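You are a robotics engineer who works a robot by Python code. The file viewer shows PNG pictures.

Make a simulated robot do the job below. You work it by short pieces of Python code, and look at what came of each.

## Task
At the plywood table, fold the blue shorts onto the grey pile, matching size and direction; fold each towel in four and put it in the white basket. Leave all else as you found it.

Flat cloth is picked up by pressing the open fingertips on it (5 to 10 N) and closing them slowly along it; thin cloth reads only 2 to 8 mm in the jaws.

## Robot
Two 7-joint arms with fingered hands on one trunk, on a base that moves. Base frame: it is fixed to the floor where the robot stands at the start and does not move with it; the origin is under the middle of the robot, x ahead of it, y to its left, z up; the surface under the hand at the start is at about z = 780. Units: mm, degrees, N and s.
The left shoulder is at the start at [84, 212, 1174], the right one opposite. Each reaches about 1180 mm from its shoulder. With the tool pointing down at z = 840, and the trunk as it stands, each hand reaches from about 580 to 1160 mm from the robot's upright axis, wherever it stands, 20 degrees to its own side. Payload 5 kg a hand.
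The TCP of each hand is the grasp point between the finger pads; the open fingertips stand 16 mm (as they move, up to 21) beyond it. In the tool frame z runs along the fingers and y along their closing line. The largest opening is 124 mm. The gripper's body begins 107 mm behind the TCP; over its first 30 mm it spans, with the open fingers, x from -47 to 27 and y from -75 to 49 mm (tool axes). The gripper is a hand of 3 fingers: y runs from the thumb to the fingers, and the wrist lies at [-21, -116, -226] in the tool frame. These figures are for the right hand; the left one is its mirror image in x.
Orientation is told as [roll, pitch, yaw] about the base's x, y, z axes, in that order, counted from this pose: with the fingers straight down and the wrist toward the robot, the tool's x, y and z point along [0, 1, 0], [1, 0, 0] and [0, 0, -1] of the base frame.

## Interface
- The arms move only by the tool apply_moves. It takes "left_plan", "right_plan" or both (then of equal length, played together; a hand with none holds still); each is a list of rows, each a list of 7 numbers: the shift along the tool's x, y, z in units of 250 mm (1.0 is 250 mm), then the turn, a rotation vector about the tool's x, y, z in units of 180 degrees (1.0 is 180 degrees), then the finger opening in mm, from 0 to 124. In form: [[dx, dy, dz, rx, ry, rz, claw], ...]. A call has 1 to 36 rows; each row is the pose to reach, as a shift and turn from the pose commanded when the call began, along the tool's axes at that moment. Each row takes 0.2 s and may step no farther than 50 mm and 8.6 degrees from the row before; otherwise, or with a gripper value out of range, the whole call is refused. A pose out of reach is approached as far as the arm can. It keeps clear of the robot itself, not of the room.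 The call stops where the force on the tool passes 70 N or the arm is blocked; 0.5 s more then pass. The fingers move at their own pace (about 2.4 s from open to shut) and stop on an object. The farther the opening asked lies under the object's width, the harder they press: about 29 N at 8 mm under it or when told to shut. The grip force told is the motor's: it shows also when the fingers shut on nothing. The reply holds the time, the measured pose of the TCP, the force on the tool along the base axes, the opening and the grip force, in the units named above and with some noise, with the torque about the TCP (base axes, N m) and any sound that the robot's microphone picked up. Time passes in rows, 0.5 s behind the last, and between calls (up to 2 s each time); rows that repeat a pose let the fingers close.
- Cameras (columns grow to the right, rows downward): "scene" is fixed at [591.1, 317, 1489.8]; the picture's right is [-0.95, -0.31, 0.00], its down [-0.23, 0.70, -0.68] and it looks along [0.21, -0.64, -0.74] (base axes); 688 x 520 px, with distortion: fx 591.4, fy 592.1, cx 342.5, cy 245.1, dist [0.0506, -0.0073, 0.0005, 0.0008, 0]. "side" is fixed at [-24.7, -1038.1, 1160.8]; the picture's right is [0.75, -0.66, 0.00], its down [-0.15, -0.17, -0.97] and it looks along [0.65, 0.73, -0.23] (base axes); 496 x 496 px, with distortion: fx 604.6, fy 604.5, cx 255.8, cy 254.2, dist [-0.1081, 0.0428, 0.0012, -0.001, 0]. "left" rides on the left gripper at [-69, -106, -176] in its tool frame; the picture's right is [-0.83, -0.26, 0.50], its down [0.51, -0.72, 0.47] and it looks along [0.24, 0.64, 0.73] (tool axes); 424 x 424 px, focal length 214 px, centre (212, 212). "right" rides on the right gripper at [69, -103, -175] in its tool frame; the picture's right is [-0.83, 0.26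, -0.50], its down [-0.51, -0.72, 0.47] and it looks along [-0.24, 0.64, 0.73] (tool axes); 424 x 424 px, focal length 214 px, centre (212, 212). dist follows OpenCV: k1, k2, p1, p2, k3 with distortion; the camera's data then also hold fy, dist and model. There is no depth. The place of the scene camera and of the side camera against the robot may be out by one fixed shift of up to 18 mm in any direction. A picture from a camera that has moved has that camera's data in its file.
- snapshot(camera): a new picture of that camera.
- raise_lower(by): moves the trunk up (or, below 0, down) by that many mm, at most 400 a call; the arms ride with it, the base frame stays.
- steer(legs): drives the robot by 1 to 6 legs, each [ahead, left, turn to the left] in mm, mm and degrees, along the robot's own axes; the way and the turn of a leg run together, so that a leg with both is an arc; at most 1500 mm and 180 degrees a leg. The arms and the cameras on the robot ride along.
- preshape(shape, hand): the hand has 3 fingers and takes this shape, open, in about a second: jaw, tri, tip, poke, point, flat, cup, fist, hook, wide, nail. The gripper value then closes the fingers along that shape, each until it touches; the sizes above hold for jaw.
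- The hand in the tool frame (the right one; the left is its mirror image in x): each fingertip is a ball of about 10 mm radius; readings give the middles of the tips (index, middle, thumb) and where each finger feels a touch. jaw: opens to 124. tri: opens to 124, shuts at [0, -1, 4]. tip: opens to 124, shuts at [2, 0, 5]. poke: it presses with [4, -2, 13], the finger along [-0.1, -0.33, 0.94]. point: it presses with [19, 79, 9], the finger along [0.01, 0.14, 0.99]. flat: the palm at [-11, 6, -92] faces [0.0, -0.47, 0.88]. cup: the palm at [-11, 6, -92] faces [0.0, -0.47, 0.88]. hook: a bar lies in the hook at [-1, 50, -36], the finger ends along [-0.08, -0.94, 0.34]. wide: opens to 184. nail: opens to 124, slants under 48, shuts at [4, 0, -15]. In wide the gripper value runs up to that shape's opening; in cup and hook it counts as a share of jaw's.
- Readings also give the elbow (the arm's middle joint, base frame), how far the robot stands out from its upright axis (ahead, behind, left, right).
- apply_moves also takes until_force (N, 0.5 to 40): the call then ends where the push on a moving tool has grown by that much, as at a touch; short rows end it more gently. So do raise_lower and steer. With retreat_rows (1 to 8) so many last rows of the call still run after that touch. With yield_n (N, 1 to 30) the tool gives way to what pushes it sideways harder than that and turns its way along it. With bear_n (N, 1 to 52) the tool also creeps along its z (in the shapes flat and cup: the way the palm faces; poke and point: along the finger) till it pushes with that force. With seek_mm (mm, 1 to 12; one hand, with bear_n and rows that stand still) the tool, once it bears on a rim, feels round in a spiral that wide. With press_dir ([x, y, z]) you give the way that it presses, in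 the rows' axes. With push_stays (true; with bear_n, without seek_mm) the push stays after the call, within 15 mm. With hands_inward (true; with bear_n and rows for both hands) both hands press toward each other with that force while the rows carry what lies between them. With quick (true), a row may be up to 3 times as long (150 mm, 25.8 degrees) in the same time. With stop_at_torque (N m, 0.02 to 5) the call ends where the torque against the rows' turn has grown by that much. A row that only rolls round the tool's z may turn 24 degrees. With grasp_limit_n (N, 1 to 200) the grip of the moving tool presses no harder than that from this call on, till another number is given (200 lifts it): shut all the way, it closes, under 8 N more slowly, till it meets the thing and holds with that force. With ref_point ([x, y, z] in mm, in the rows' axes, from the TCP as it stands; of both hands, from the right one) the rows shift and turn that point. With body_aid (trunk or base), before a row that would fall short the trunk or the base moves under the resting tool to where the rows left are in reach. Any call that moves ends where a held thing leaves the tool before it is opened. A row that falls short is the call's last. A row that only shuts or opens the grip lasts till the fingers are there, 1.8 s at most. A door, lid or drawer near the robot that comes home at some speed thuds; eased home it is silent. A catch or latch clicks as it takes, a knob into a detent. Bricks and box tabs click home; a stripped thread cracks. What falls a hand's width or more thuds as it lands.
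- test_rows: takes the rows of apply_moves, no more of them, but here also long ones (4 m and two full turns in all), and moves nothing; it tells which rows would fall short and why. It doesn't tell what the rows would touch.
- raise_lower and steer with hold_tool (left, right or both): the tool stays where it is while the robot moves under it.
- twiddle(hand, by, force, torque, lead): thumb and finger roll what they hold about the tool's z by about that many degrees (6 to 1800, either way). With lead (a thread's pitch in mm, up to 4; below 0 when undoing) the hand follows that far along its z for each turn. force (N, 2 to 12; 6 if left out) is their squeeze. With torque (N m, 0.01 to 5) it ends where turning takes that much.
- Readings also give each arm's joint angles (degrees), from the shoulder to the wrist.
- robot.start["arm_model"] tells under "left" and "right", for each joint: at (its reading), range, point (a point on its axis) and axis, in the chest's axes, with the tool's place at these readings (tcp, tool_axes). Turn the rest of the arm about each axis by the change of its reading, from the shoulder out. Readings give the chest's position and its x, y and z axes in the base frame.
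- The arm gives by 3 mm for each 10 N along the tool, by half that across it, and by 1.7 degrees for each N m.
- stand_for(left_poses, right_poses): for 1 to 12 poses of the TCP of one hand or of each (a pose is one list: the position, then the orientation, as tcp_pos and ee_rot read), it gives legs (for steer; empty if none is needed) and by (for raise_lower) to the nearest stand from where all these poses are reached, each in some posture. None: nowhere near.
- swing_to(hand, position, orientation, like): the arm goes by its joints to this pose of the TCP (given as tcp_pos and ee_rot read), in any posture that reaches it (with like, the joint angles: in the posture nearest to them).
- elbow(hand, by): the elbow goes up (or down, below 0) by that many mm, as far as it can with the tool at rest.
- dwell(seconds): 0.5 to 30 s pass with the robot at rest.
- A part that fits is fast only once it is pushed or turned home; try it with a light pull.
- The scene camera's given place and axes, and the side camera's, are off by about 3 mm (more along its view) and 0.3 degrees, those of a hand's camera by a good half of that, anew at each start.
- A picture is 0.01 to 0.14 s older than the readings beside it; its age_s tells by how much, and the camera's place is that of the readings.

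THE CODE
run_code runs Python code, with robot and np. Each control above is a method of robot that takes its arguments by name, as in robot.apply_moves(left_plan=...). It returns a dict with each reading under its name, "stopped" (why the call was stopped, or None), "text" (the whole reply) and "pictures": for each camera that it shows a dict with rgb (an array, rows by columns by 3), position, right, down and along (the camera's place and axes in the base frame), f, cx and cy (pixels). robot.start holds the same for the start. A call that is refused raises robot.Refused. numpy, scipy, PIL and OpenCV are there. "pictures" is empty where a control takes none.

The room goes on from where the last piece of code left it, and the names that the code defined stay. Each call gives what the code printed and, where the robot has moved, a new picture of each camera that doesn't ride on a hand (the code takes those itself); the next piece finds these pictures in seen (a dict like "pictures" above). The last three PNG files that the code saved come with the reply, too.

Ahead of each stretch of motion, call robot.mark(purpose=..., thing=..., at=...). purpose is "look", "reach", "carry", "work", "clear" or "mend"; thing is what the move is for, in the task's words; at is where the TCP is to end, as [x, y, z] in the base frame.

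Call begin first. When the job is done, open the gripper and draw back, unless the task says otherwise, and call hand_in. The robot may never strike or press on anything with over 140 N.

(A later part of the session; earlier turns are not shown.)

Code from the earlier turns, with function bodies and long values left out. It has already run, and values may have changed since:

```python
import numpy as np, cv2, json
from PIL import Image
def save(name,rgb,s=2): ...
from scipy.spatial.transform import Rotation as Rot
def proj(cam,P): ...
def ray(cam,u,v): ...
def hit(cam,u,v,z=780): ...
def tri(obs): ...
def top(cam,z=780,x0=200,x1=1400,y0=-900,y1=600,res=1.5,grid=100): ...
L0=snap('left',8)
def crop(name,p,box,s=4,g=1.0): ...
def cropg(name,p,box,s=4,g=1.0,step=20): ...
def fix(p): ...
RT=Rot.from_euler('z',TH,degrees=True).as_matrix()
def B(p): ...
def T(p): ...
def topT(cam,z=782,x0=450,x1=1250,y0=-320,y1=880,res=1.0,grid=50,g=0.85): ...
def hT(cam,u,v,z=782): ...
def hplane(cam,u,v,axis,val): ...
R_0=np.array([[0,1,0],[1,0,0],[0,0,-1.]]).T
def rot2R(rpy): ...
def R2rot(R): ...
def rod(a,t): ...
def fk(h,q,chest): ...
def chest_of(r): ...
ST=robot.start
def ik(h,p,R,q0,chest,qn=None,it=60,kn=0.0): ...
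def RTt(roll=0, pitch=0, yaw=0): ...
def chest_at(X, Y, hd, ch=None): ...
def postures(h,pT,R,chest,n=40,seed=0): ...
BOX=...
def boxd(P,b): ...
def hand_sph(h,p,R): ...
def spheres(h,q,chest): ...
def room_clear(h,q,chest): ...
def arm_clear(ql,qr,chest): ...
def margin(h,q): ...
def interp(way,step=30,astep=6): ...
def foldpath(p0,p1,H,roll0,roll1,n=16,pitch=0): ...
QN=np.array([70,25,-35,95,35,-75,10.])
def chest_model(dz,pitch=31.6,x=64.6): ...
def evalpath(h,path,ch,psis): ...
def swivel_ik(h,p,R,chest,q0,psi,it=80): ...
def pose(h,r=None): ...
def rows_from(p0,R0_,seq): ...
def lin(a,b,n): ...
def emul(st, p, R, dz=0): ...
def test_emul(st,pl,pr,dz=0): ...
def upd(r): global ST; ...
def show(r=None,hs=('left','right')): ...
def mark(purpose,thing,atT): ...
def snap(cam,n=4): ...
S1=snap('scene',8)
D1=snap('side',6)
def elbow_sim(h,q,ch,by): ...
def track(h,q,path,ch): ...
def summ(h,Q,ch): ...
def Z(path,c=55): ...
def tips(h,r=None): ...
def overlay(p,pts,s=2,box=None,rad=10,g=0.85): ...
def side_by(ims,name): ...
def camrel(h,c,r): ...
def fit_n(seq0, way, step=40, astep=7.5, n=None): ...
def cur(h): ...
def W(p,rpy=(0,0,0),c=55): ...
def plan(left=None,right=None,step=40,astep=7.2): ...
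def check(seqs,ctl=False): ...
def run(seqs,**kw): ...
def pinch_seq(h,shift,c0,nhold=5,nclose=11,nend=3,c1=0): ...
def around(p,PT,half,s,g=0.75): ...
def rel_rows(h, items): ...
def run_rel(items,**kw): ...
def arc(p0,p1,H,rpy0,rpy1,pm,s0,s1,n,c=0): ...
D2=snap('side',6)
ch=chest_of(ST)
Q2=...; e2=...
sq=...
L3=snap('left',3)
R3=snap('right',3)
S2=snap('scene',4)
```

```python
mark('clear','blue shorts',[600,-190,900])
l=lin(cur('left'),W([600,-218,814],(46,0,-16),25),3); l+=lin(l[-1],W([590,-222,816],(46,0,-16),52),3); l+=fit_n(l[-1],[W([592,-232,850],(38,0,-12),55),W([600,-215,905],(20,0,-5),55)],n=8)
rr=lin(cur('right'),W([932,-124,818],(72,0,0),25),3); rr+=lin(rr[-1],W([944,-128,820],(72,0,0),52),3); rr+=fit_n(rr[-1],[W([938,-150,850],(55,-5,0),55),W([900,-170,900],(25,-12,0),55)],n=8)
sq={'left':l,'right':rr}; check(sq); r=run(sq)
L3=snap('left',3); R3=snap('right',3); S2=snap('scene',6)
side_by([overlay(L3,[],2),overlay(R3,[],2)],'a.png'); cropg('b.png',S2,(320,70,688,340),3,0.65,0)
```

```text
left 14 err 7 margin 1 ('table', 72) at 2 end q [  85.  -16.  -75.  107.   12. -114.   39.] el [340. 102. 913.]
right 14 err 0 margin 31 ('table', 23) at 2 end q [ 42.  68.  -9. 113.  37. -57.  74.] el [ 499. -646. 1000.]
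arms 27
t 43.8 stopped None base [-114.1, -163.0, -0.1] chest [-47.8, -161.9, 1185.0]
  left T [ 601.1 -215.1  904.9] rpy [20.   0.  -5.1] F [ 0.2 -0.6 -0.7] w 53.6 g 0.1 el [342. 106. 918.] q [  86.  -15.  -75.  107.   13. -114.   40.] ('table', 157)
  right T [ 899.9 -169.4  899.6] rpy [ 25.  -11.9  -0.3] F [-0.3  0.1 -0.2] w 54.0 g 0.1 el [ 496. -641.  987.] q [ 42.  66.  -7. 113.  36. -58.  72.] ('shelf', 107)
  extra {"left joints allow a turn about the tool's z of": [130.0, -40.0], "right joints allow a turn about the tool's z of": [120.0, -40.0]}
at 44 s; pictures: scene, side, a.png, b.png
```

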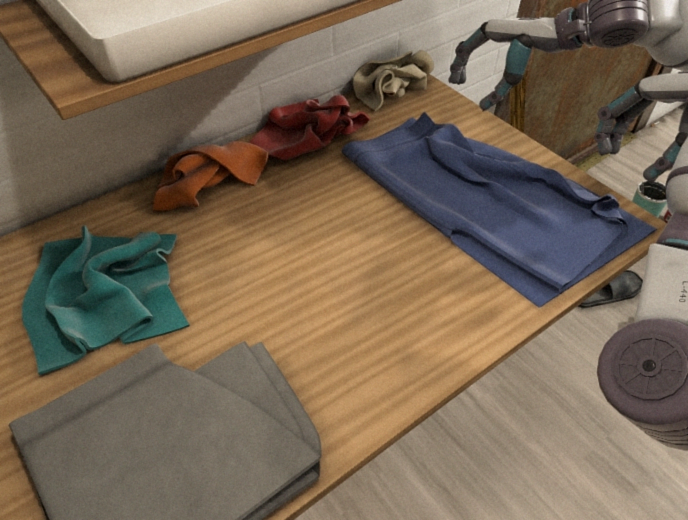

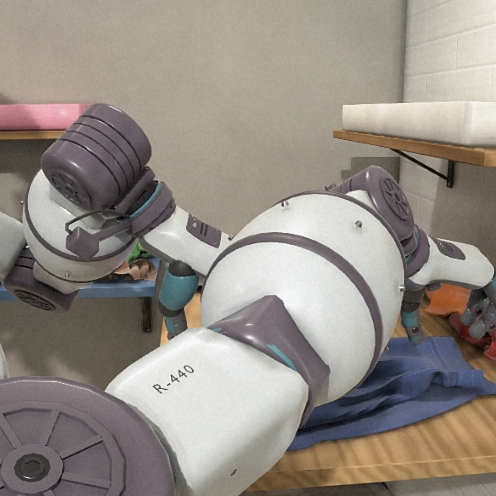

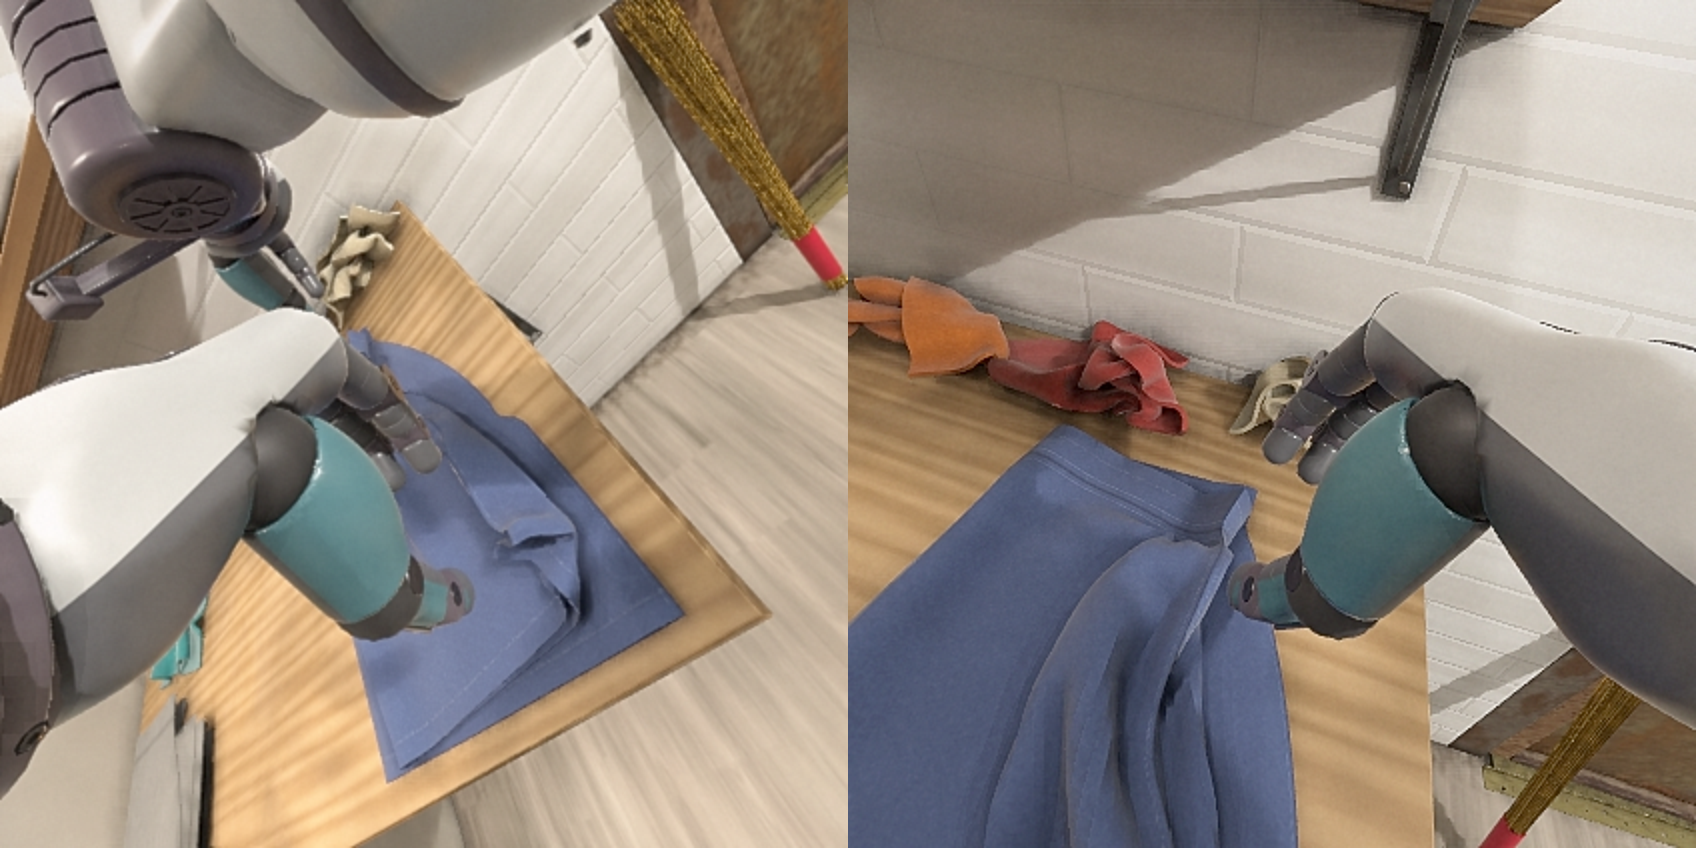

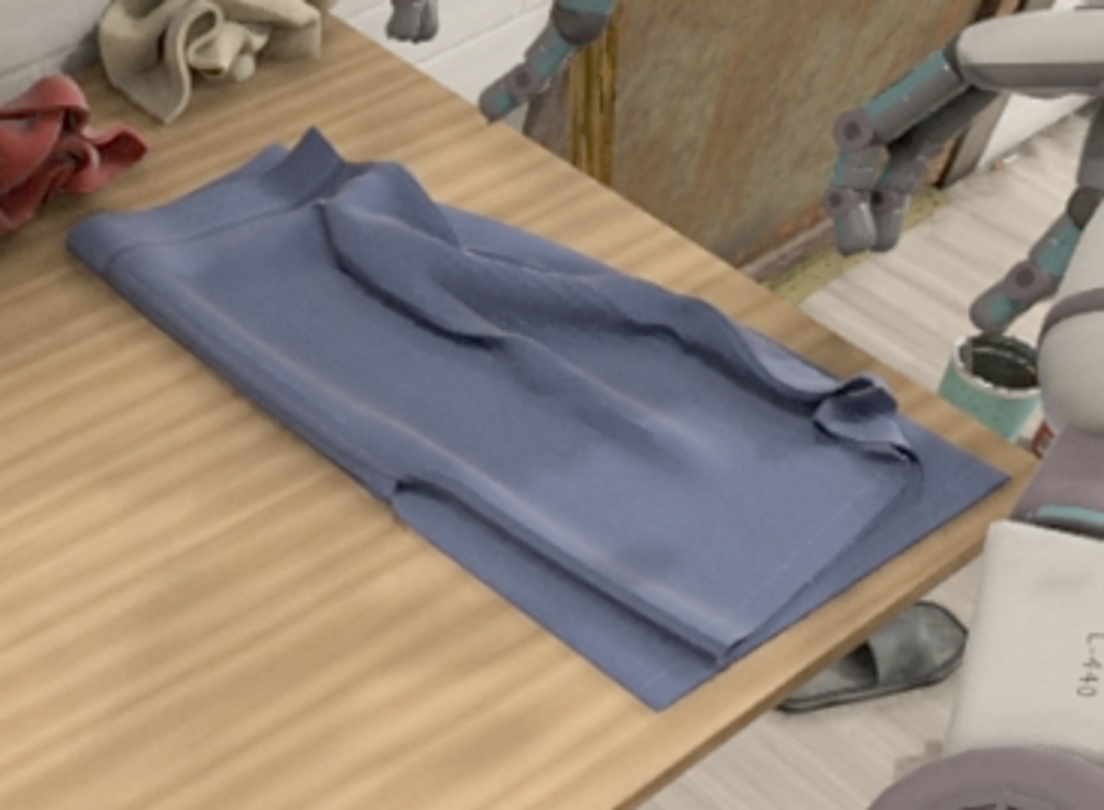

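```python
S2=snap('scene',16); L3=snap('left',8); R3=snap('right',8)
def enh(im,lo=30,hi=190):
    a=np.asarray(im).astype(float); return Image.fromarray(np.clip((a-lo)/(hi-lo)*255,0,255).astype(np.uint8))
kw=dict(z=790,x0=500,x1=1060,y0=-290,y1=90,res=0.7)
side_by([enh(topT(S2,**kw)),enh(topT(R3,**kw)),enh(topT(L3,**kw))],'a.png')
side_by([enh(cropg(None,R3,(40,200,240,424),4,0.85,0)),enh(cropg(None,L3,(170,160,350,400),4,0.9,0))],'b.png')
```

```text
at 44 s; pictures: a.png, b.png
```

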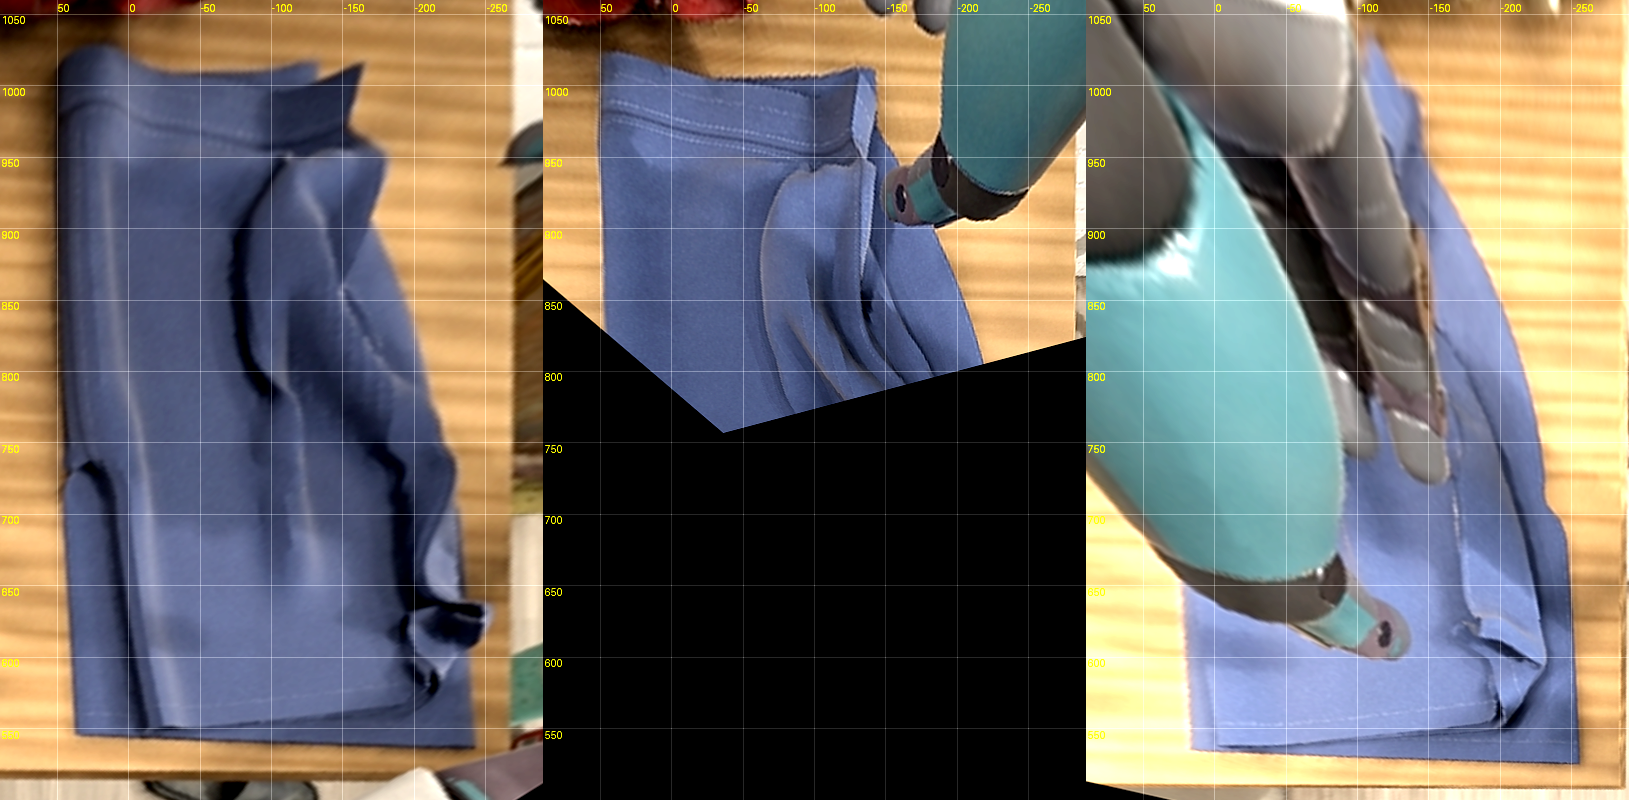

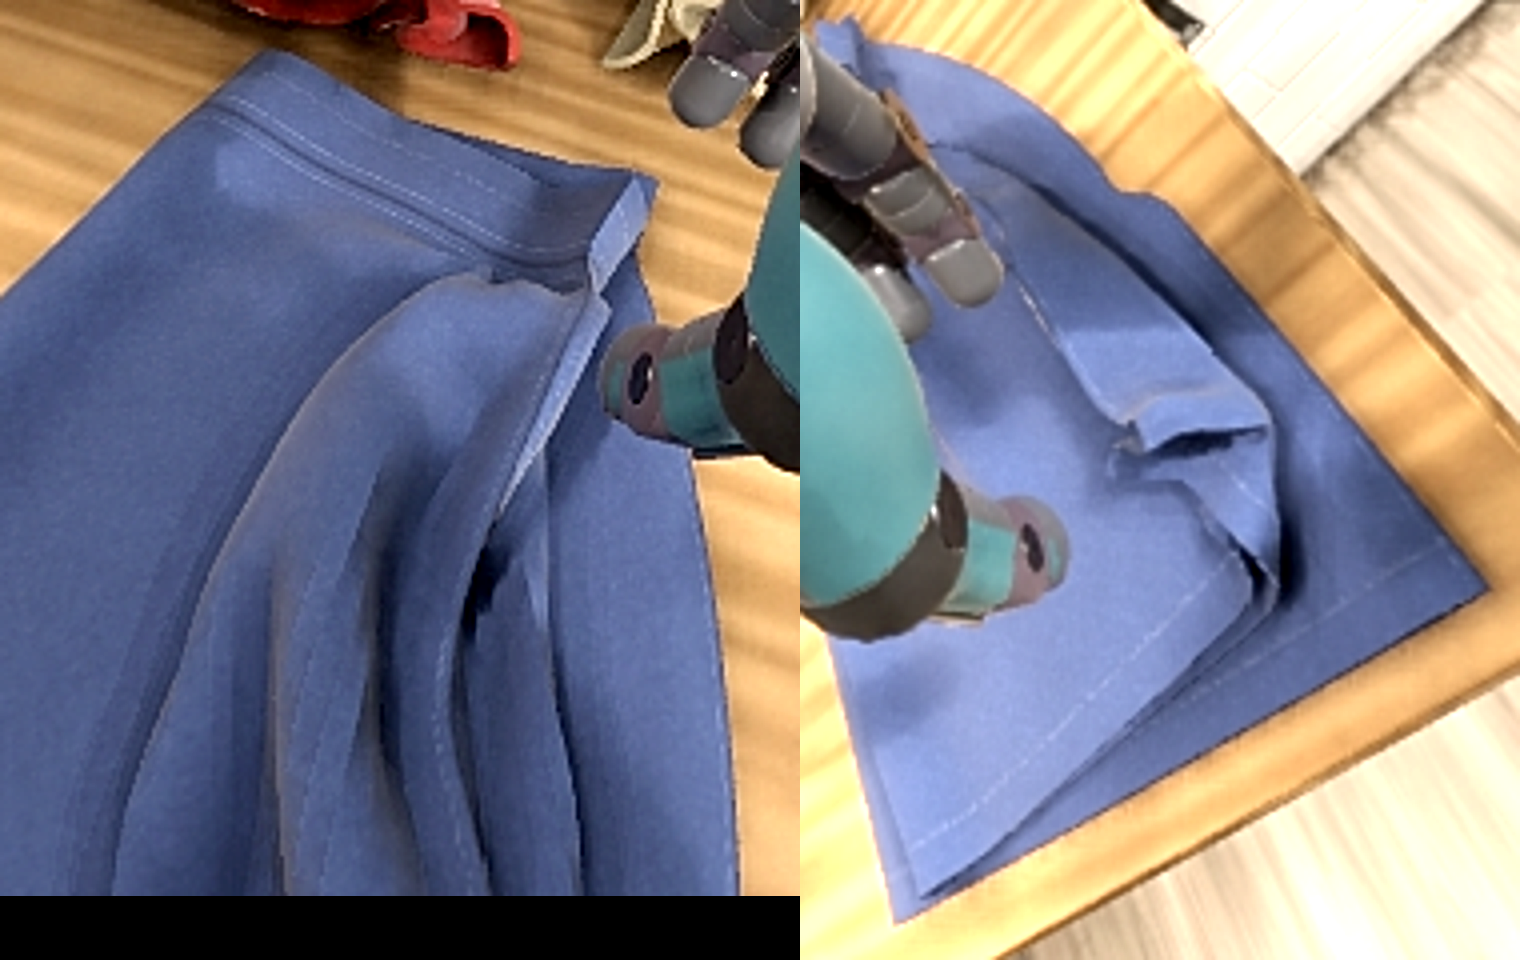

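```python
def tipsT(h,p,rpy,c):
    # model of tip centres for opening c
    sx=1 if h=='right' else -1; y=c/2+9.5
    loc=np.array([[8.4*sx,y,4.8],[-15.9*sx,y+0.5,4.8],[0,-y-0.5,3.6]])
    return np.array(p)+loc@rot2R(rpy).T
print(tipsT('left',[772,24,812],(-35,-7,0),50))
lw=[W([650,-100,900],(0,0,0),50),W([750,10,860],(-28,-5,0),50),W([772,24,818],(-35,-7,0),50)]
rw=[W([850,-170,885],(15,-6,0),80),W([780,-120,865],(5,0,0),100),W([745,-45,835],(0,0,0),100)]
sq=plan(left=lw,right=rw); check(sq,True)
```

```text
[[806.1  14.4 817.1]
 [808.3  34.3 803.3]
 [737.6  21.9 804.8]]
left 11 err 0 margin 4 ('table', 65) at 10 end q [ 71.   1. -38.  84.  51. -65.  16.] el [221. 201. 824.]
right 11 err 0 margin 11 ('shelf', 108) at 0 end q [  66.   48.  -36.  120.   24. -104.   73.] el [ 560. -478.  913.]
arms -12
every row is in reach
at 44 s; pictures: scene, side
```

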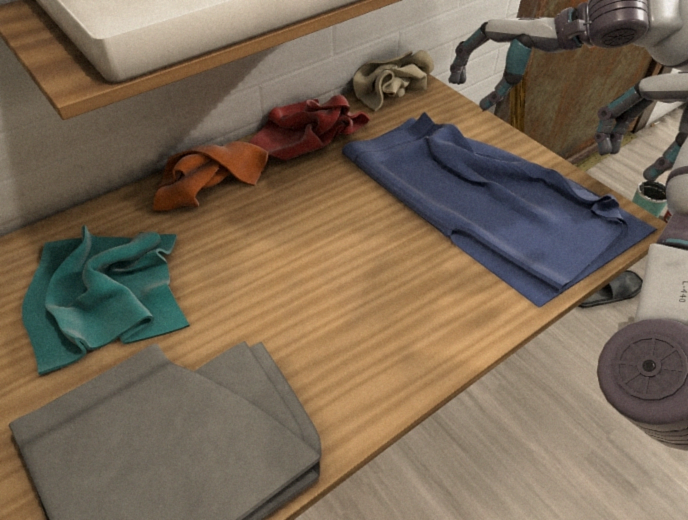

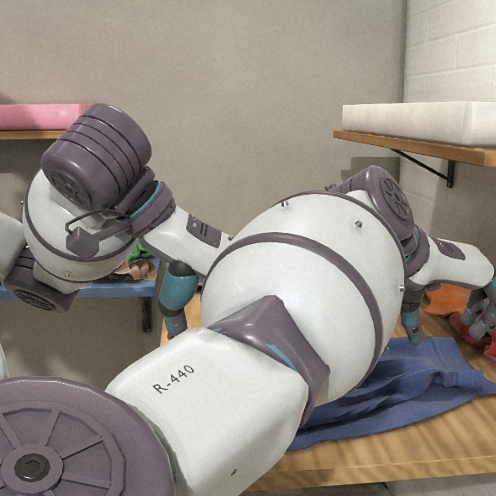

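```python
def armdet(seqs):
    ch=chest_of(ST); n=len(next(iter(seqs.values()))); QQ={h:(track(h,ST[h+'_joint angles'],seqs[h],ch)[0] if h in seqs else [np.array(ST[h+'_joint angles'])]*n) for h in ('left','right')}
    out=[]
    for ql,qr in zip(QQ['left'],QQ['right']):
        a,ra=spheres('left',ql,ch); b,rb=spheres('right',qr,ch); Dm=np.linalg.norm(a[:,None]-b[None],axis=-1)-ra[:,None]-rb[None]
        i,j=np.unravel_index(Dm.argmin(),Dm.shape); out.append((round(Dm.min()),int(i),int(j)))
    print(out)
armdet(sq)
print(tipsT('left',[772,22,812],(-42,-8,0),50))
lw=[W([650,-70,900],(-10,0,0),50),W([750,20,860],(-38,-6,0),50),W([772,22,818],(-42,-8,0),50)]
rw=[W([860,-175,885],(20,-6,0),80),W([790,-140,865],(12,0,0),100),W([745,-48,835],(8,0,0),100)]
sq=plan(left=lw,right=rw); check(sq); armdet(sq)
```

```text
[(39, 14, 10), (41, 14, 10), (35, 14, 15), (23, 14, 15), (12, 13, 15), (14, 13, 15), (21, 15, 15), (2, 15, 15), (-6, 15, 15), (-12, 15, 15), (-7, 15, 15)]
[[805.9  12.5 818.8]
 [808.6  30.6 802.8]
 [737.7  19.6 804.5]]
left 12 err 0 margin 4 ('table', 52) at 11 end q [ 69.  -0. -34.  82.  57. -64.  12.] el [216. 186. 813.]
right 12 err 0 margin 19 ('shelf', 111) at 0 end q [ 61.  50. -31. 122.  27. -96.  76.] el [ 544. -511.  911.]
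arms 36
[(43, 14, 10), (49, 14, 10), (43, 14, 15), (36, 14, 15), (39, 14, 15), (45, 13, 15), (54, 13, 15), (50, 15, 15), (46, 15, 15), (51, 15, 15), (46, 15, 15), (44, 15, 15)]
at 44 s; pictures: none, as the robot has not moved
```

```python
mark('mend','blue shorts',[745,-265,802])
lw[-1]=W([772,22,812],(-42,-8,0),50); rw[-1]=W([745,-45,818],(8,0,0),100)
r=run(plan(left=lw,right=rw))
r=run_rel({'left':[([0,0,0],[0,0,0],50)]*4},bear_n=5,push_stays=True)
print(T(tips('left')))
s=lin(cur('right'),W([745,-42,804],(8,0,0),100),2); s+=lin(s[-1],W([745,-160,803],(3,0,0),100),8); s+=lin(s[-1],W([745,-262,802],(0,0,0),100),7); s+=lin(s[-1],W([745,-285,850],(5,0,0),80),3)
r=run({'right':s}); show(hs=('left',))
R3=snap('right',4); S2=snap('scene',6); L3=snap('left',4)
side_by([overlay(L3,[],2),overlay(R3,[],2)],'a.png'); cropg('b.png',S2,(320,70,688,340),3,0.65,0)
```

```text
t 47.3 stopped None base [-114.1, -163.0, -0.1] chest [-47.9, -161.9, 1184.6]
  left T [770.9  22.8 812.9] rpy [-41.7  -7.8   0.1] F [ 0.1 -2.  -0.3] w 50.3 g 0.0 el [210. 257. 848.] q [ 76.   8. -47.  82.  65. -54.  19.] ('table', 64)
  right T [744.5 -46.7 818.4] rpy [8.2 0.  0.1] F [-0.4  0.4 -0.2] w 100.3 g 0.0 el [ 537. -513.  903.] q [ 59.  50. -31. 122.  25. -95.  76.] ('table', 96)
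  extra {"left joints allow a turn about the tool's z of": [100.0, -160.0], "right joints allow a turn about the tool's z of": [80.0, -250.0]}
t 48.6 stopped None base [-114.1, -163.0, -0.1] chest [-47.9, -161.9, 1184.6]
  left T [771.3  16.1 804.7] rpy [-41.7  -7.8   0.1] F [-0.2 -1.4  0.4] w 50.3 g 0.1 el [209. 252. 845.] q [ 75.   8. -48.  81.  65. -53.  18.] ('table', 57)
  extra {'left_mean force': [-0.85, -1.52, 0.03], 'left_still pressing with': 5, 'right_mean force': [-0.09, 0.34, -0.08], "left joints allow a turn about the tool's z of": [100.0, -160.0]}
   tq [12.6 -5.8 19. ] tips [[-8.2, 34.6, 5.1], [16.0, 35.2, 5.3], [0.0, -35.3, 3.9]]
[[805.3   6.6 811. ]
 [808.1  24.6 795. ]
 [736.7  13.4 797. ]]
t 53.2 stopped None base [-114.1, -163.0, -0.1] chest [-48.4, -161.8, 1184.7]
  right T [ 744.6 -285.4  851.4] rpy [4.7 0.  0.3] F [-0.1  0.4  0.1] w 73.3 g 0.0 el [ 483. -686. 1286.] q [ 32. 105. -25. 130.  43. -54.  98.] ('table', 131)
  extra {'left_still pressing with': 5, "right joints allow a turn about the tool's z of": [100.0, -360.0]}
t 53.2 stopped None base [-114.1, -163.0, -0.1] chest [-48.4, -161.8, 1184.7]
  left T [772.5   8.9 801.1] rpy [-41.9  -7.5   0.1] F [ 0.8 -1.8  8.3] w 50.3 g 0.1 el [211. 248. 843.] q [ 75.   7. -48.  81.  64. -53.  19.] ('table', 54)
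  extra {'left_still pressing with': 5, "right joints allow a turn about the tool's z of": [100.0, -360.0]}
at 53 s; pictures: scene, side, a.png, b.png
```

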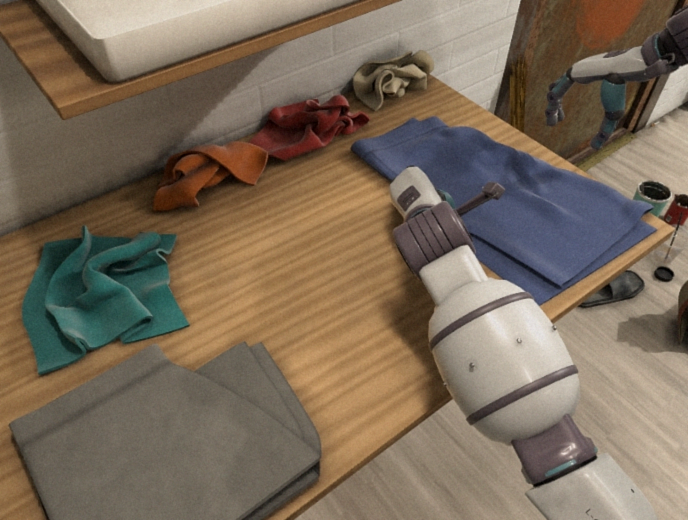

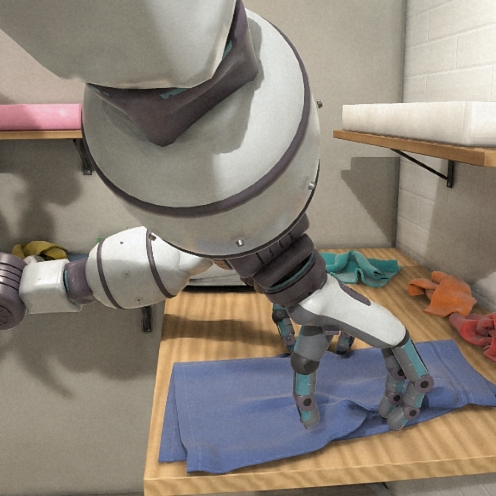

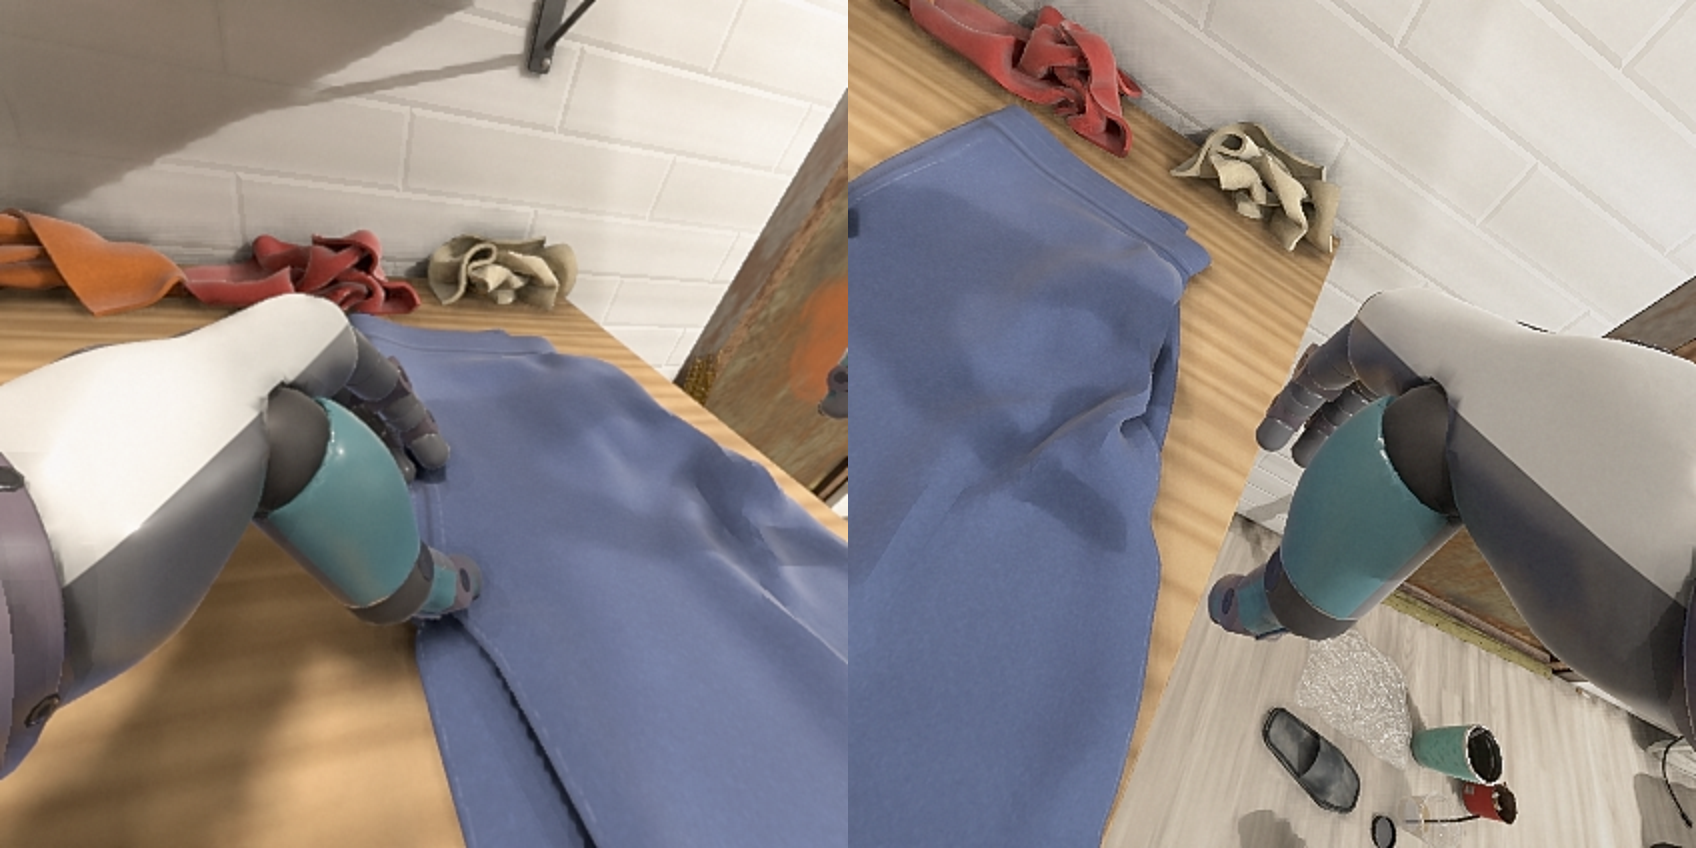

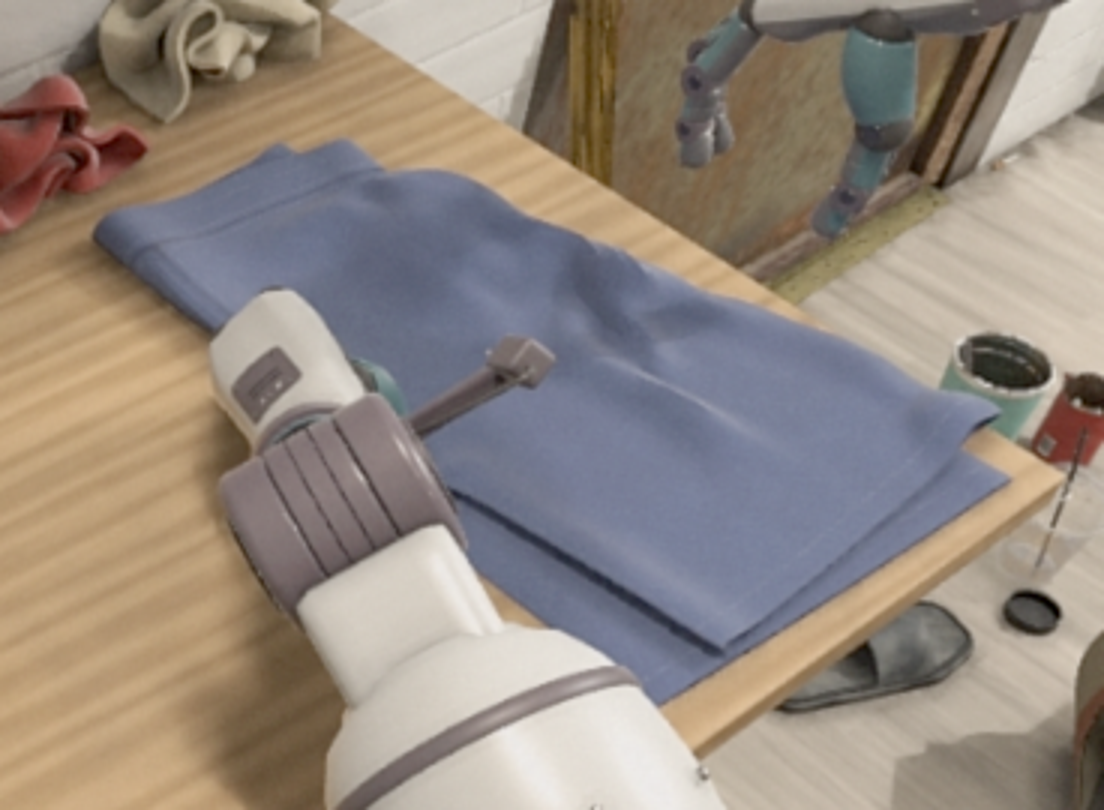

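```python
S2=snap('scene',12); R3=snap('right',6); D2=snap('side',6)
kw=dict(z=788,x0=500,x1=1060,y0=-300,y1=80,res=0.7)
side_by([enh(topT(S2,**kw)),enh(topT(R3,**kw)),enh(topT(L3,**kw))],'a.png')
# pile measures
for nm,(s,l) in {'waistR':((156.5,345),(299.5,174.5)),'leg1':((245,342.5),(372.3,209.8)),'leg2':((261.5,342),(391,219.8)),'waistL':((9.5,424.5),(209.5,182.5)),'nearR':((320,457),(362.5,379.5))}.items():
    P,e=tri([(S1,*s),(L0,*l)]); print(nm,T(P),e,'L0@803',hT(L0,*l,803))
side_by([cropg(None,S1,(0,320,340,520),3,0.8,20)],'b.png')
```

```text
waistR [820.8 518.2 791.9] [array([1.2, 2.4]), array([ 0. , -2.1])] L0@803 [807.7 514.9 803. ]
leg1 [744.  418.  800.4] [array([2.4, 1.7]), array([-1.6, -2.7])] L0@803 [738.4 416.5 803. ]
leg2 [723.  401.7 813.2] [array([3. , 1.2]), array([-2.9, -3. ])] L0@803 [724.  398.1 803. ]
waistL [820.9 712.4 794.6] [array([1.7, 3.3]), array([-0.1, -2. ])] L0@803 [808.7 702.9 803. ]
nearR [546.4 431.4 816.4] [array([ 2.4, -0.5]), array([-3.3, -2.8])] L0@803 [544.  428.6 803. ]
at 53 s; pictures: a.png, b.png
```

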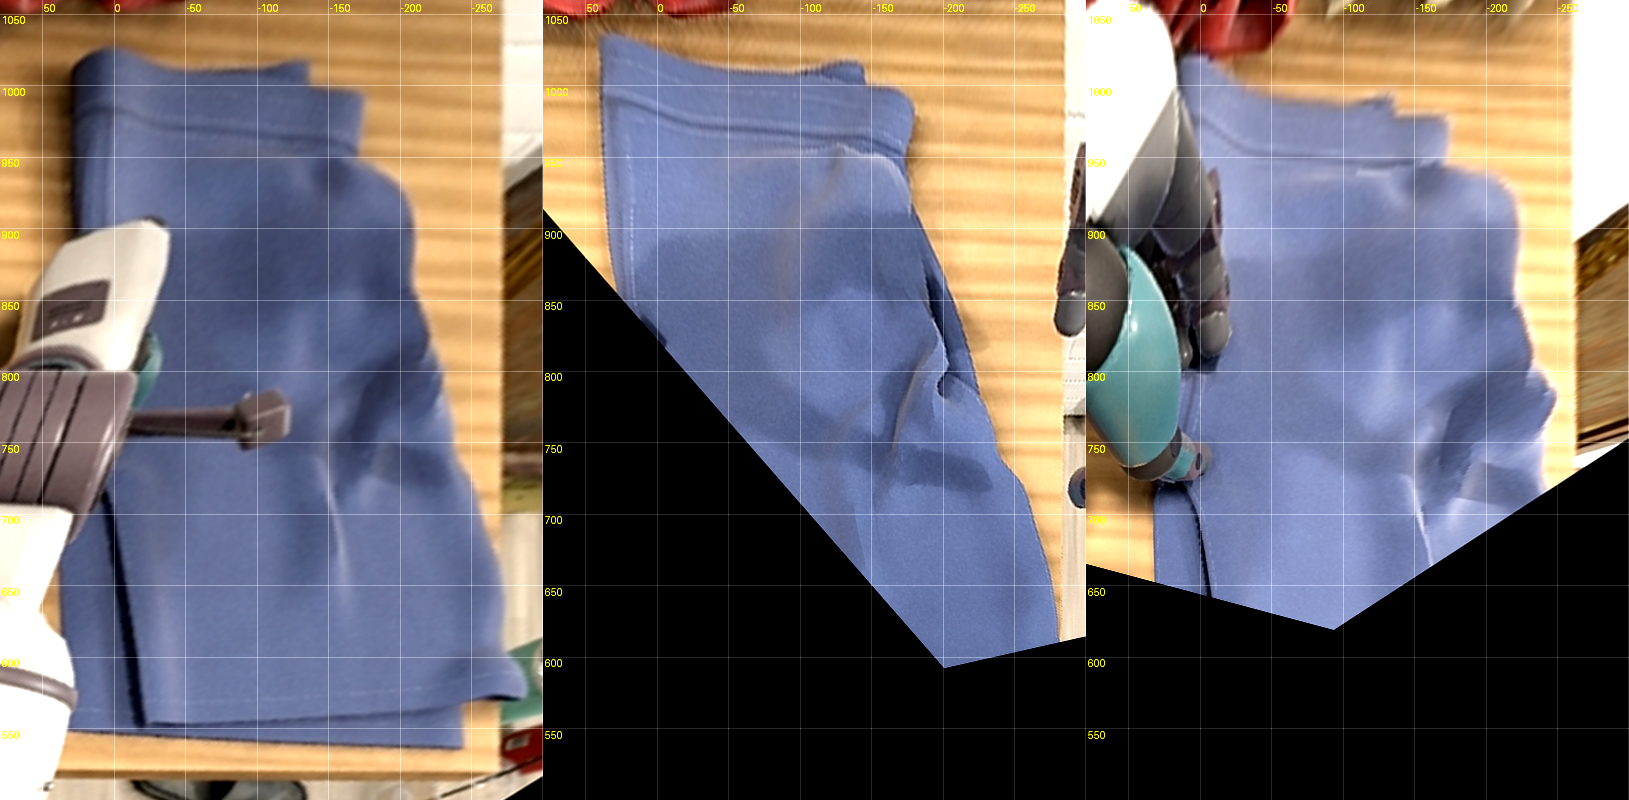

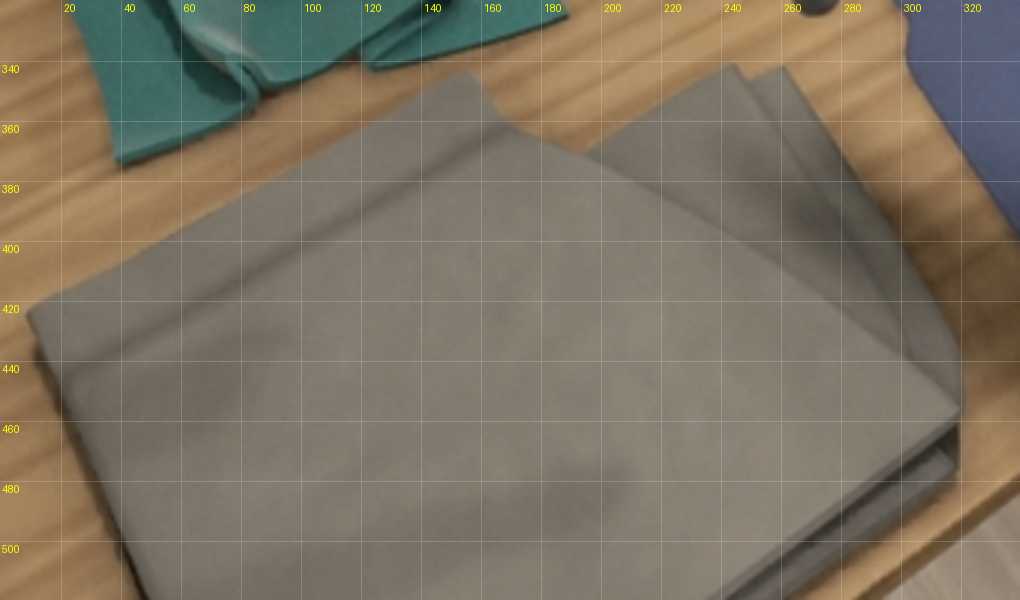

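```python
ch=chest_of(ST)
def both(X,Y,z,pit,c,dl=(-5,0,-8),dr=(5,0,8),roll=0,yaw=0):
    return (W([X,Y,z],(dl[0]+roll,pit,dl[2]+yaw),c),W([X,Y-175,z],(dr[0]+roll,pit,dr[2]+yaw),c))
def simpath(keys,ql,qr,step=45,verbose=True):
    L=[k[0] for k in keys]; R_=[k[1] for k in keys]; sl=[L[0]];sr=[R_[0]]; idx=[0]
    for i in range(len(keys)-1):
        n=int(max(2,np.linalg.norm(L[i+1][0]-L[i][0])/step)); sl+=lin(L[i],L[i+1],n); sr+=lin(R_[i],R_[i+1],n); idx.append(len(sl)-1)
    QL,el=track('left',ql,sl,ch); QR,er=track('right',qr,sr,ch)
    print(' L',round(el),*summ('left',QL,ch)); print(' R',round(er),*summ('right',QR,ch)); print(' arms',min(arm_clear(a,b,ch) for a,b in zip(QL,QR)),'keys',idx)
    if verbose:
        for i in idx: print('   ',T(sl[i][0]).round(),T(fk('left',QL[i],ch)[2][3]).round(),room_clear('left',QL[i],ch),T(fk('right',QR[i],ch)[2][3]).round(),room_clear('right',QR[i],ch),QR[i].round())
    return QL,QR
keys=[both(738,-25,830,-1,72),both(738,-25,800,-1,72),both(738,-25,950,-20,0),both(750,30,1085,-40,0),both(800,652,1085,-50,0),both(700,652,965,-50,0),both(558,652,828,-38,0),both(530,640,880,-38,30),both(600,520,950,-30,50)]
ql=track('left',ST['left_joint angles'],fit_n(cur('left'),[keys[0][0]]),ch)[0][-1]
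qr=track('right',ST['right_joint angles'],fit_n(cur('right'),[keys[0][1]]),ch)[0][-1]
print('as is'); simpath(keys,ql,qr)
for psi in (50,75):
    qr2=swivel_ik('right',keys[0][1][0],keys[0][1][1],ch,QN,psi)[0]; print('psi',psi,qr2.round()); simpath(keys,ql,qr2)
```

```text
as is
 L 29 margin 18 ('upL', -62) at 21 end q [ 84.  48. -42.  84.  97. -44. -31.] el [-19. 465. 992.]
 R 16 margin 1 ('blue', -19) at 28 end q [  80.    3.  -55.  101.  -25. -106.   67.] el [ 491. -103.  874.]
 arms 40 keys [0, 2, 5, 8, 21, 24, 28, 30, 33]
    [738. -25. 830.] [271. 263. 917.] ('table', 109) [ 486. -678. 1045.] ('table', 109) [ 34.  75. -12. 130.  38. -75.  74.]
    [738. -25. 800.] [263. 260. 904.] ('table', 79) [ 480. -676. 1028.] ('table', 79) [ 32.  73. -13. 128.  35. -73.  74.]
    [738. -25. 950.] [253. 290. 921.] ('blue', 121) [ 475. -700. 1096.] ('shelf', 159) [ 18.  81.   8. 141.  26. -76.  82.]
    [ 750.   30. 1085.] [232. 324. 935.] ('blue', 96) [ 526. -638. 1040.] ('shelf', 121) [ 55.  71. -15. 143.  11. -87.  74.]
    [ 800.  652. 1085.] [ 245.  393. 1117.] ('upL', -62) [ 530.  -23. 1021.] ('shelf', 93) [101.  -2. -57.  64. -29. -79.  74.]
    [700. 652. 965.] [143. 421. 994.] ('leftwall', 6) [493. -33. 943.] ('table', 98) [ 91.  -4. -63.  71. -36. -86.  80.]
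    [558. 652. 828.] [  4. 432. 931.] ('blue', -23) [417. -27. 874.] ('blue', -19) [ 80. -10. -66.  73. -35. -94.  84.]
    [530. 640. 880.] [-41. 444. 945.] ('leftwall', 20) [420. -23. 880.] ('blue', 32) [  81.  -10.  -66.   80.  -35. -100.   79.]
    [600. 520. 950.] [-19. 465. 992.] ('upL', -24) [ 491. -103.  874.] ('table', 31) [  80.    3.  -55.  101.  -25. -106.   67.]
psi 50 [ 31.  48.   6. 130.  29. -91.  49.]
 L 29 margin 18 ('upL', -62) at 21 end q [ 84.  48. -42.  84.  97. -44. -31.] el [-19. 465. 992.]
 R 16 margin 1 ('blue', -19) at 28 end q [  75.   -1.  -49.  101.  -31. -103.   60.] el [450. -93. 845.]
 arms 40 keys [0, 2, 5, 8, 21, 24, 28, 30, 33]
    [738. -25. 830.] [271. 263. 917.] ('table', 109) [ 420. -598.  855.] ('table', 109) [ 31.  48.   6. 130.  29. -91.  49.]
    [738. -25. 800.] [263. 260. 904.] ('table', 79) [ 405. -600.  847.] ('table', 79) [ 29.  47.   6. 128.  27. -88.  49.]
    [738. -25. 950.] [253. 290. 921.] ('blue', 121) [ 429. -611.  874.] ('shelf', 159) [ 31.  50.  11. 141.  21. -89.  51.]
    [ 750.   30. 1085.] [232. 324. 935.] ('blue', 96) [ 505. -562.  903.] ('shelf', 122) [ 49.  52.  -1. 143.   7. -91.  53.]
    [ 800.  652. 1085.] [ 245.  393. 1117.] ('upL', -62) [511. -14. 999.] ('shelf', 93) [ 97.  -5. -50.  64. -35. -77.  70.]
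    [700. 652. 965.] [143. 421. 994.] ('leftwall', 6) [468. -29. 919.] ('table', 80) [ 86.  -6. -57.  71. -42. -83.  76.]
    [558. 652. 828.] [  4. 432. 931.] ('blue', -23) [387. -28. 852.] ('blue', -19) [ 75. -12. -60.  73. -42. -91.  79.]
    [530. 640. 880.] [-41. 444. 945.] ('leftwall', 20) [387. -24. 856.] ('blue', 32) [ 76. -12. -60.  80. -42. -96.  74.]
    [600. 520. 950.] [-19. 465. 992.] ('upL', -24) [450. -93. 845.] ('table', 27) [  75.   -1.  -49.  101.  -31. -103.   60.]
psi 75 [ 31.  70.  -6. 130.  37. -78.  69.]
 L 29 margin 18 ('upL', -62) at 21 end q [ 84.  48. -42.  84.  97. -44. -31.] el [-19. 465. 992.]
 R 16 margin 1 ('blue', -19) at 28 end q [  80.    3.  -55.  101.  -25. -106.   67.] el [ 490. -103.  873.]
 arms 40 keys [0, 2, 5, 8, 21, 24, 28, 30, 33]
    [738. -25. 830.] [271. 263. 917.] ('table', 109) [ 473. -670. 1003.] ('table', 109) [ 31.  70.  -6. 130.  37. -78.  69.]
    [738. -25. 800.] [263. 260. 904.] ('table', 79) [ 465. -669.  989.] ('table', 79) [ 29.  68.  -8. 128.  34. -76.  69.]
    [738. -25. 950.] [253. 290. 921.] ('blue', 121) [ 468. -694. 1051.] ('shelf', 159) [ 22.  75.   7. 141.  25. -79.  76.]
    [ 750.   30. 1085.] [232. 324. 935.] ('blue', 96) [ 525. -635. 1033.] ('shelf', 121) [ 54.  71. -14. 143.  11. -88.  73.]
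    [ 800.  652. 1085.] [ 245.  393. 1117.] ('upL', -62) [ 530.  -23. 1021.] ('shelf', 93) [100.  -2. -57.  64. -29. -79.  74.]
    [700. 652. 965.] [143. 421. 994.] ('leftwall', 6) [492. -33. 943.] ('table', 97) [ 90.  -4. -63.  71. -36. -86.  80.]
    [558. 652. 828.] [  4. 432. 931.] ('blue', -23) [416. -27. 873.] ('blue', -19) [ 80. -10. -66.  73. -35. -94.  83.]
    [530. 640. 880.] [-41. 444. 945.] ('leftwall', 20) [419. -24. 879.] ('blue', 32) [  81.  -10.  -66.   80.  -35. -100.   79.]
    [600. 520. 950.] [-19. 465. 992.] ('upL', -24) [ 490. -103.  873.] ('table', 30) [  80.    3.  -55.  101.  -25. -106.   67.]
at 53 s; pictures: none, as the robot has not moved
```

```python
BOX['blue']=([-700,465,740],[497,800,785]); BOX['blueheap']=([-700,490,740],[490,800,835]); BOX['green']=([280,620,740],[495,800,865])
def Rl(pit,phi,yaw=0): return RT@Rot.from_euler('z',yaw,degrees=True).as_matrix()@Rot.from_euler('y',pit,degrees=True).as_matrix()@Rot.from_euler('x',phi,degrees=True).as_matrix()@R_0
pts_=[(800,1085),(740,1010),(680,945),(620,885),(560,828)]
for phi in (15,30,45):
  for pit in (-15,-30,-45):
    line=[]
    for psi in (-15,10,35):
        cl=[]
        for X,z in pts_:
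            q,e,_=swivel_ik('left',B([X,652,z]),Rl(pit,phi),ch,QN,psi); c=room_clear('left',q,ch); cl.append('%s%d%s'%(c[0][:2],c[1],'!' if e>3 else ''))
        line.append(' '.join(cl))
    print(phi,pit,' | '.join(line))
```

```text
15 -15 up36 up14 up7 up25 gr-10 | up17 up-15 up-10 up24 gr-10 | up0 up-52 up-28 up12 gr-10
15 -30 up26 up3 up20 bl35 gr-25 | up-12 up-21 up15 bl25 gr-25 | up-47 up-44 up1 bl33 gr-25
15 -45 up10 up26 bl41 bl-3 bl-41 | up-17 up15 bl32 bl-17 bl-50 | up-43 up-2 bl41 bl-3 bl-46
30 -15 up77 up46 up34 up42 gr-16 | up41 up8 up13 up42 gr-16 | up6 up-30 up-11 up32 gr-16
30 -30 up55 up40 up50 bl44 gr-22 | up21 up17 up37 bl20 gr-22 | up-20 up-17 up20 bl24 gr-22
30 -45 up51 up54 bl49 bl3 bl-25 | up17 up37 bl27 bl-7 bl-45 | up-22 up16 bl32 bl-13 bl-45
45 -15 sh101 up88 up78 gr61 gr-7 | up70 up49 up53 bl50 gr-7 | up27 up5 up24 bl45 gr-7
45 -30 up94 up81 up83 bl37 bl-14 | up55 up56 bl61 bl28 bl-14 | up17 up24 up53 bl16 bl-14
45 -45 up98 up98 bl53 bl5 bl-34 | up61 bl75 bl36 bl0 bl-34 | up20 up49 bl26 bl-8 bl-34
at 53 s; pictures: none, as the robot has not moved
```

```python
print('green tip',T(tri([(L0,138.5,338.5),(D1,157,245.5)])[0]))
for Y in (650,720): print('green top',hplane(D1,110,236,1,Y),hplane(D1,133,236,1,Y))
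for Y in (500,560): print('brown top',hplane(D1,140,259,1,Y),hplane(D1,120,259,1,Y))
def det(h,q,names=('blue','blueheap','green','upL','table','shelf','leftwall')):
    P,r=spheres(h,q,chest_of(ST)); PT=T(P); o=[]
    for k in names:
        d=boxd(PT,BOX[k])-r
        if k=='table': d=d[:-2]
        o.append('%s %d(#%d)'%(k,d.min(),d.argmin()))
    return ' '.join(o)
for phi,pit in [(25,-10),(25,-20),(35,-10),(35,-20)]:
    q,e,_=swivel_ik('left',B([556,652,828]),Rl(pit,phi),ch,QN,10); print(phi,pit,det('left',q)); print(T(spheres('left',q,ch)[0])[[10,15,17]].round())
    q,e,_=swivel_ik('right',B([556,477,828]),Rl(pit,phi+10),ch,QN,70); print('  R',round(e),q.round(),det('right',q))
side_by([cropg(None,D1,(0,220,180,310),5,0.8,20),cropg(None,L0,(60,310,330,424),3,0.8,20)],'a.png')
```

```text
green tip [489.4 734.2 816.9]
green top [376.1 650.  863.4] [433.9 650.  861.9]
green top [367.1 720.  849.2] [427.6 720.  847.7]
brown top [461.1 500.  837.8] [415.4 500.  839.1]
brown top [456.3 560.  823.2] [408.5 560.  824.6]
25 -10 blue 57(#6) blueheap 22(#17) green -8(#17) upL 36(#10) table 106(#14) shelf 374(#14) leftwall 144(#16)
[[ 405.  576. 1018.]
 [ 430.  513.  942.]
 [ 496.  622.  882.]]
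  R 0 [ 96.   7. -83.  87.   8. -83. 125.] blue 70(#17) blueheap 42(#17) green 158(#17) upL 123(#15) table 90(#14) shelf 310(#4) leftwall 326(#16)
25 -20 blue 40(#6) blueheap 2(#7) green -19(#17) upL 57(#10) table 107(#14) shelf 387(#14) leftwall 144(#16)
[[374. 576. 989.]
 [412. 513. 918.]
 [487. 622. 871.]]
  R 0 [ 95.   5. -85.  87.  -2. -86. 123.] blue 59(#17) blueheap 35(#17) green 158(#17) upL 137(#15) table 91(#13) shelf 325(#4) leftwall 326(#16)
35 -10 blue 54(#7) blueheap 16(#17) green -11(#17) upL 52(#10) table 99(#14) shelf 372(#14) leftwall 151(#16)
[[ 408.  540. 1002.]
 [ 435.  492.  916.]
 [ 497.  612.  876.]]
  R 0 [ 94.  10. -84.  90.   1. -76. 133.] blue 66(#17) blueheap 46(#17) green 167(#17) upL 149(#15) table 79(#14) shelf 310(#4) leftwall 333(#16)
35 -20 blue 34(#7) blueheap 4(#17) green -16(#17) upL 73(#10) table 101(#14) shelf 384(#14) leftwall 151(#16)
[[380. 540. 974.]
 [421. 492. 894.]
 [489. 612. 865.]]
  R 0 [ 93.   9. -86.  89.  -9. -78. 131.] blue 56(#17) blueheap 41(#17) green 167(#17) upL 162(#15) table 75(#12) shelf 324(#4) leftwall 333(#16)
at 53 s; pictures: a.png
```

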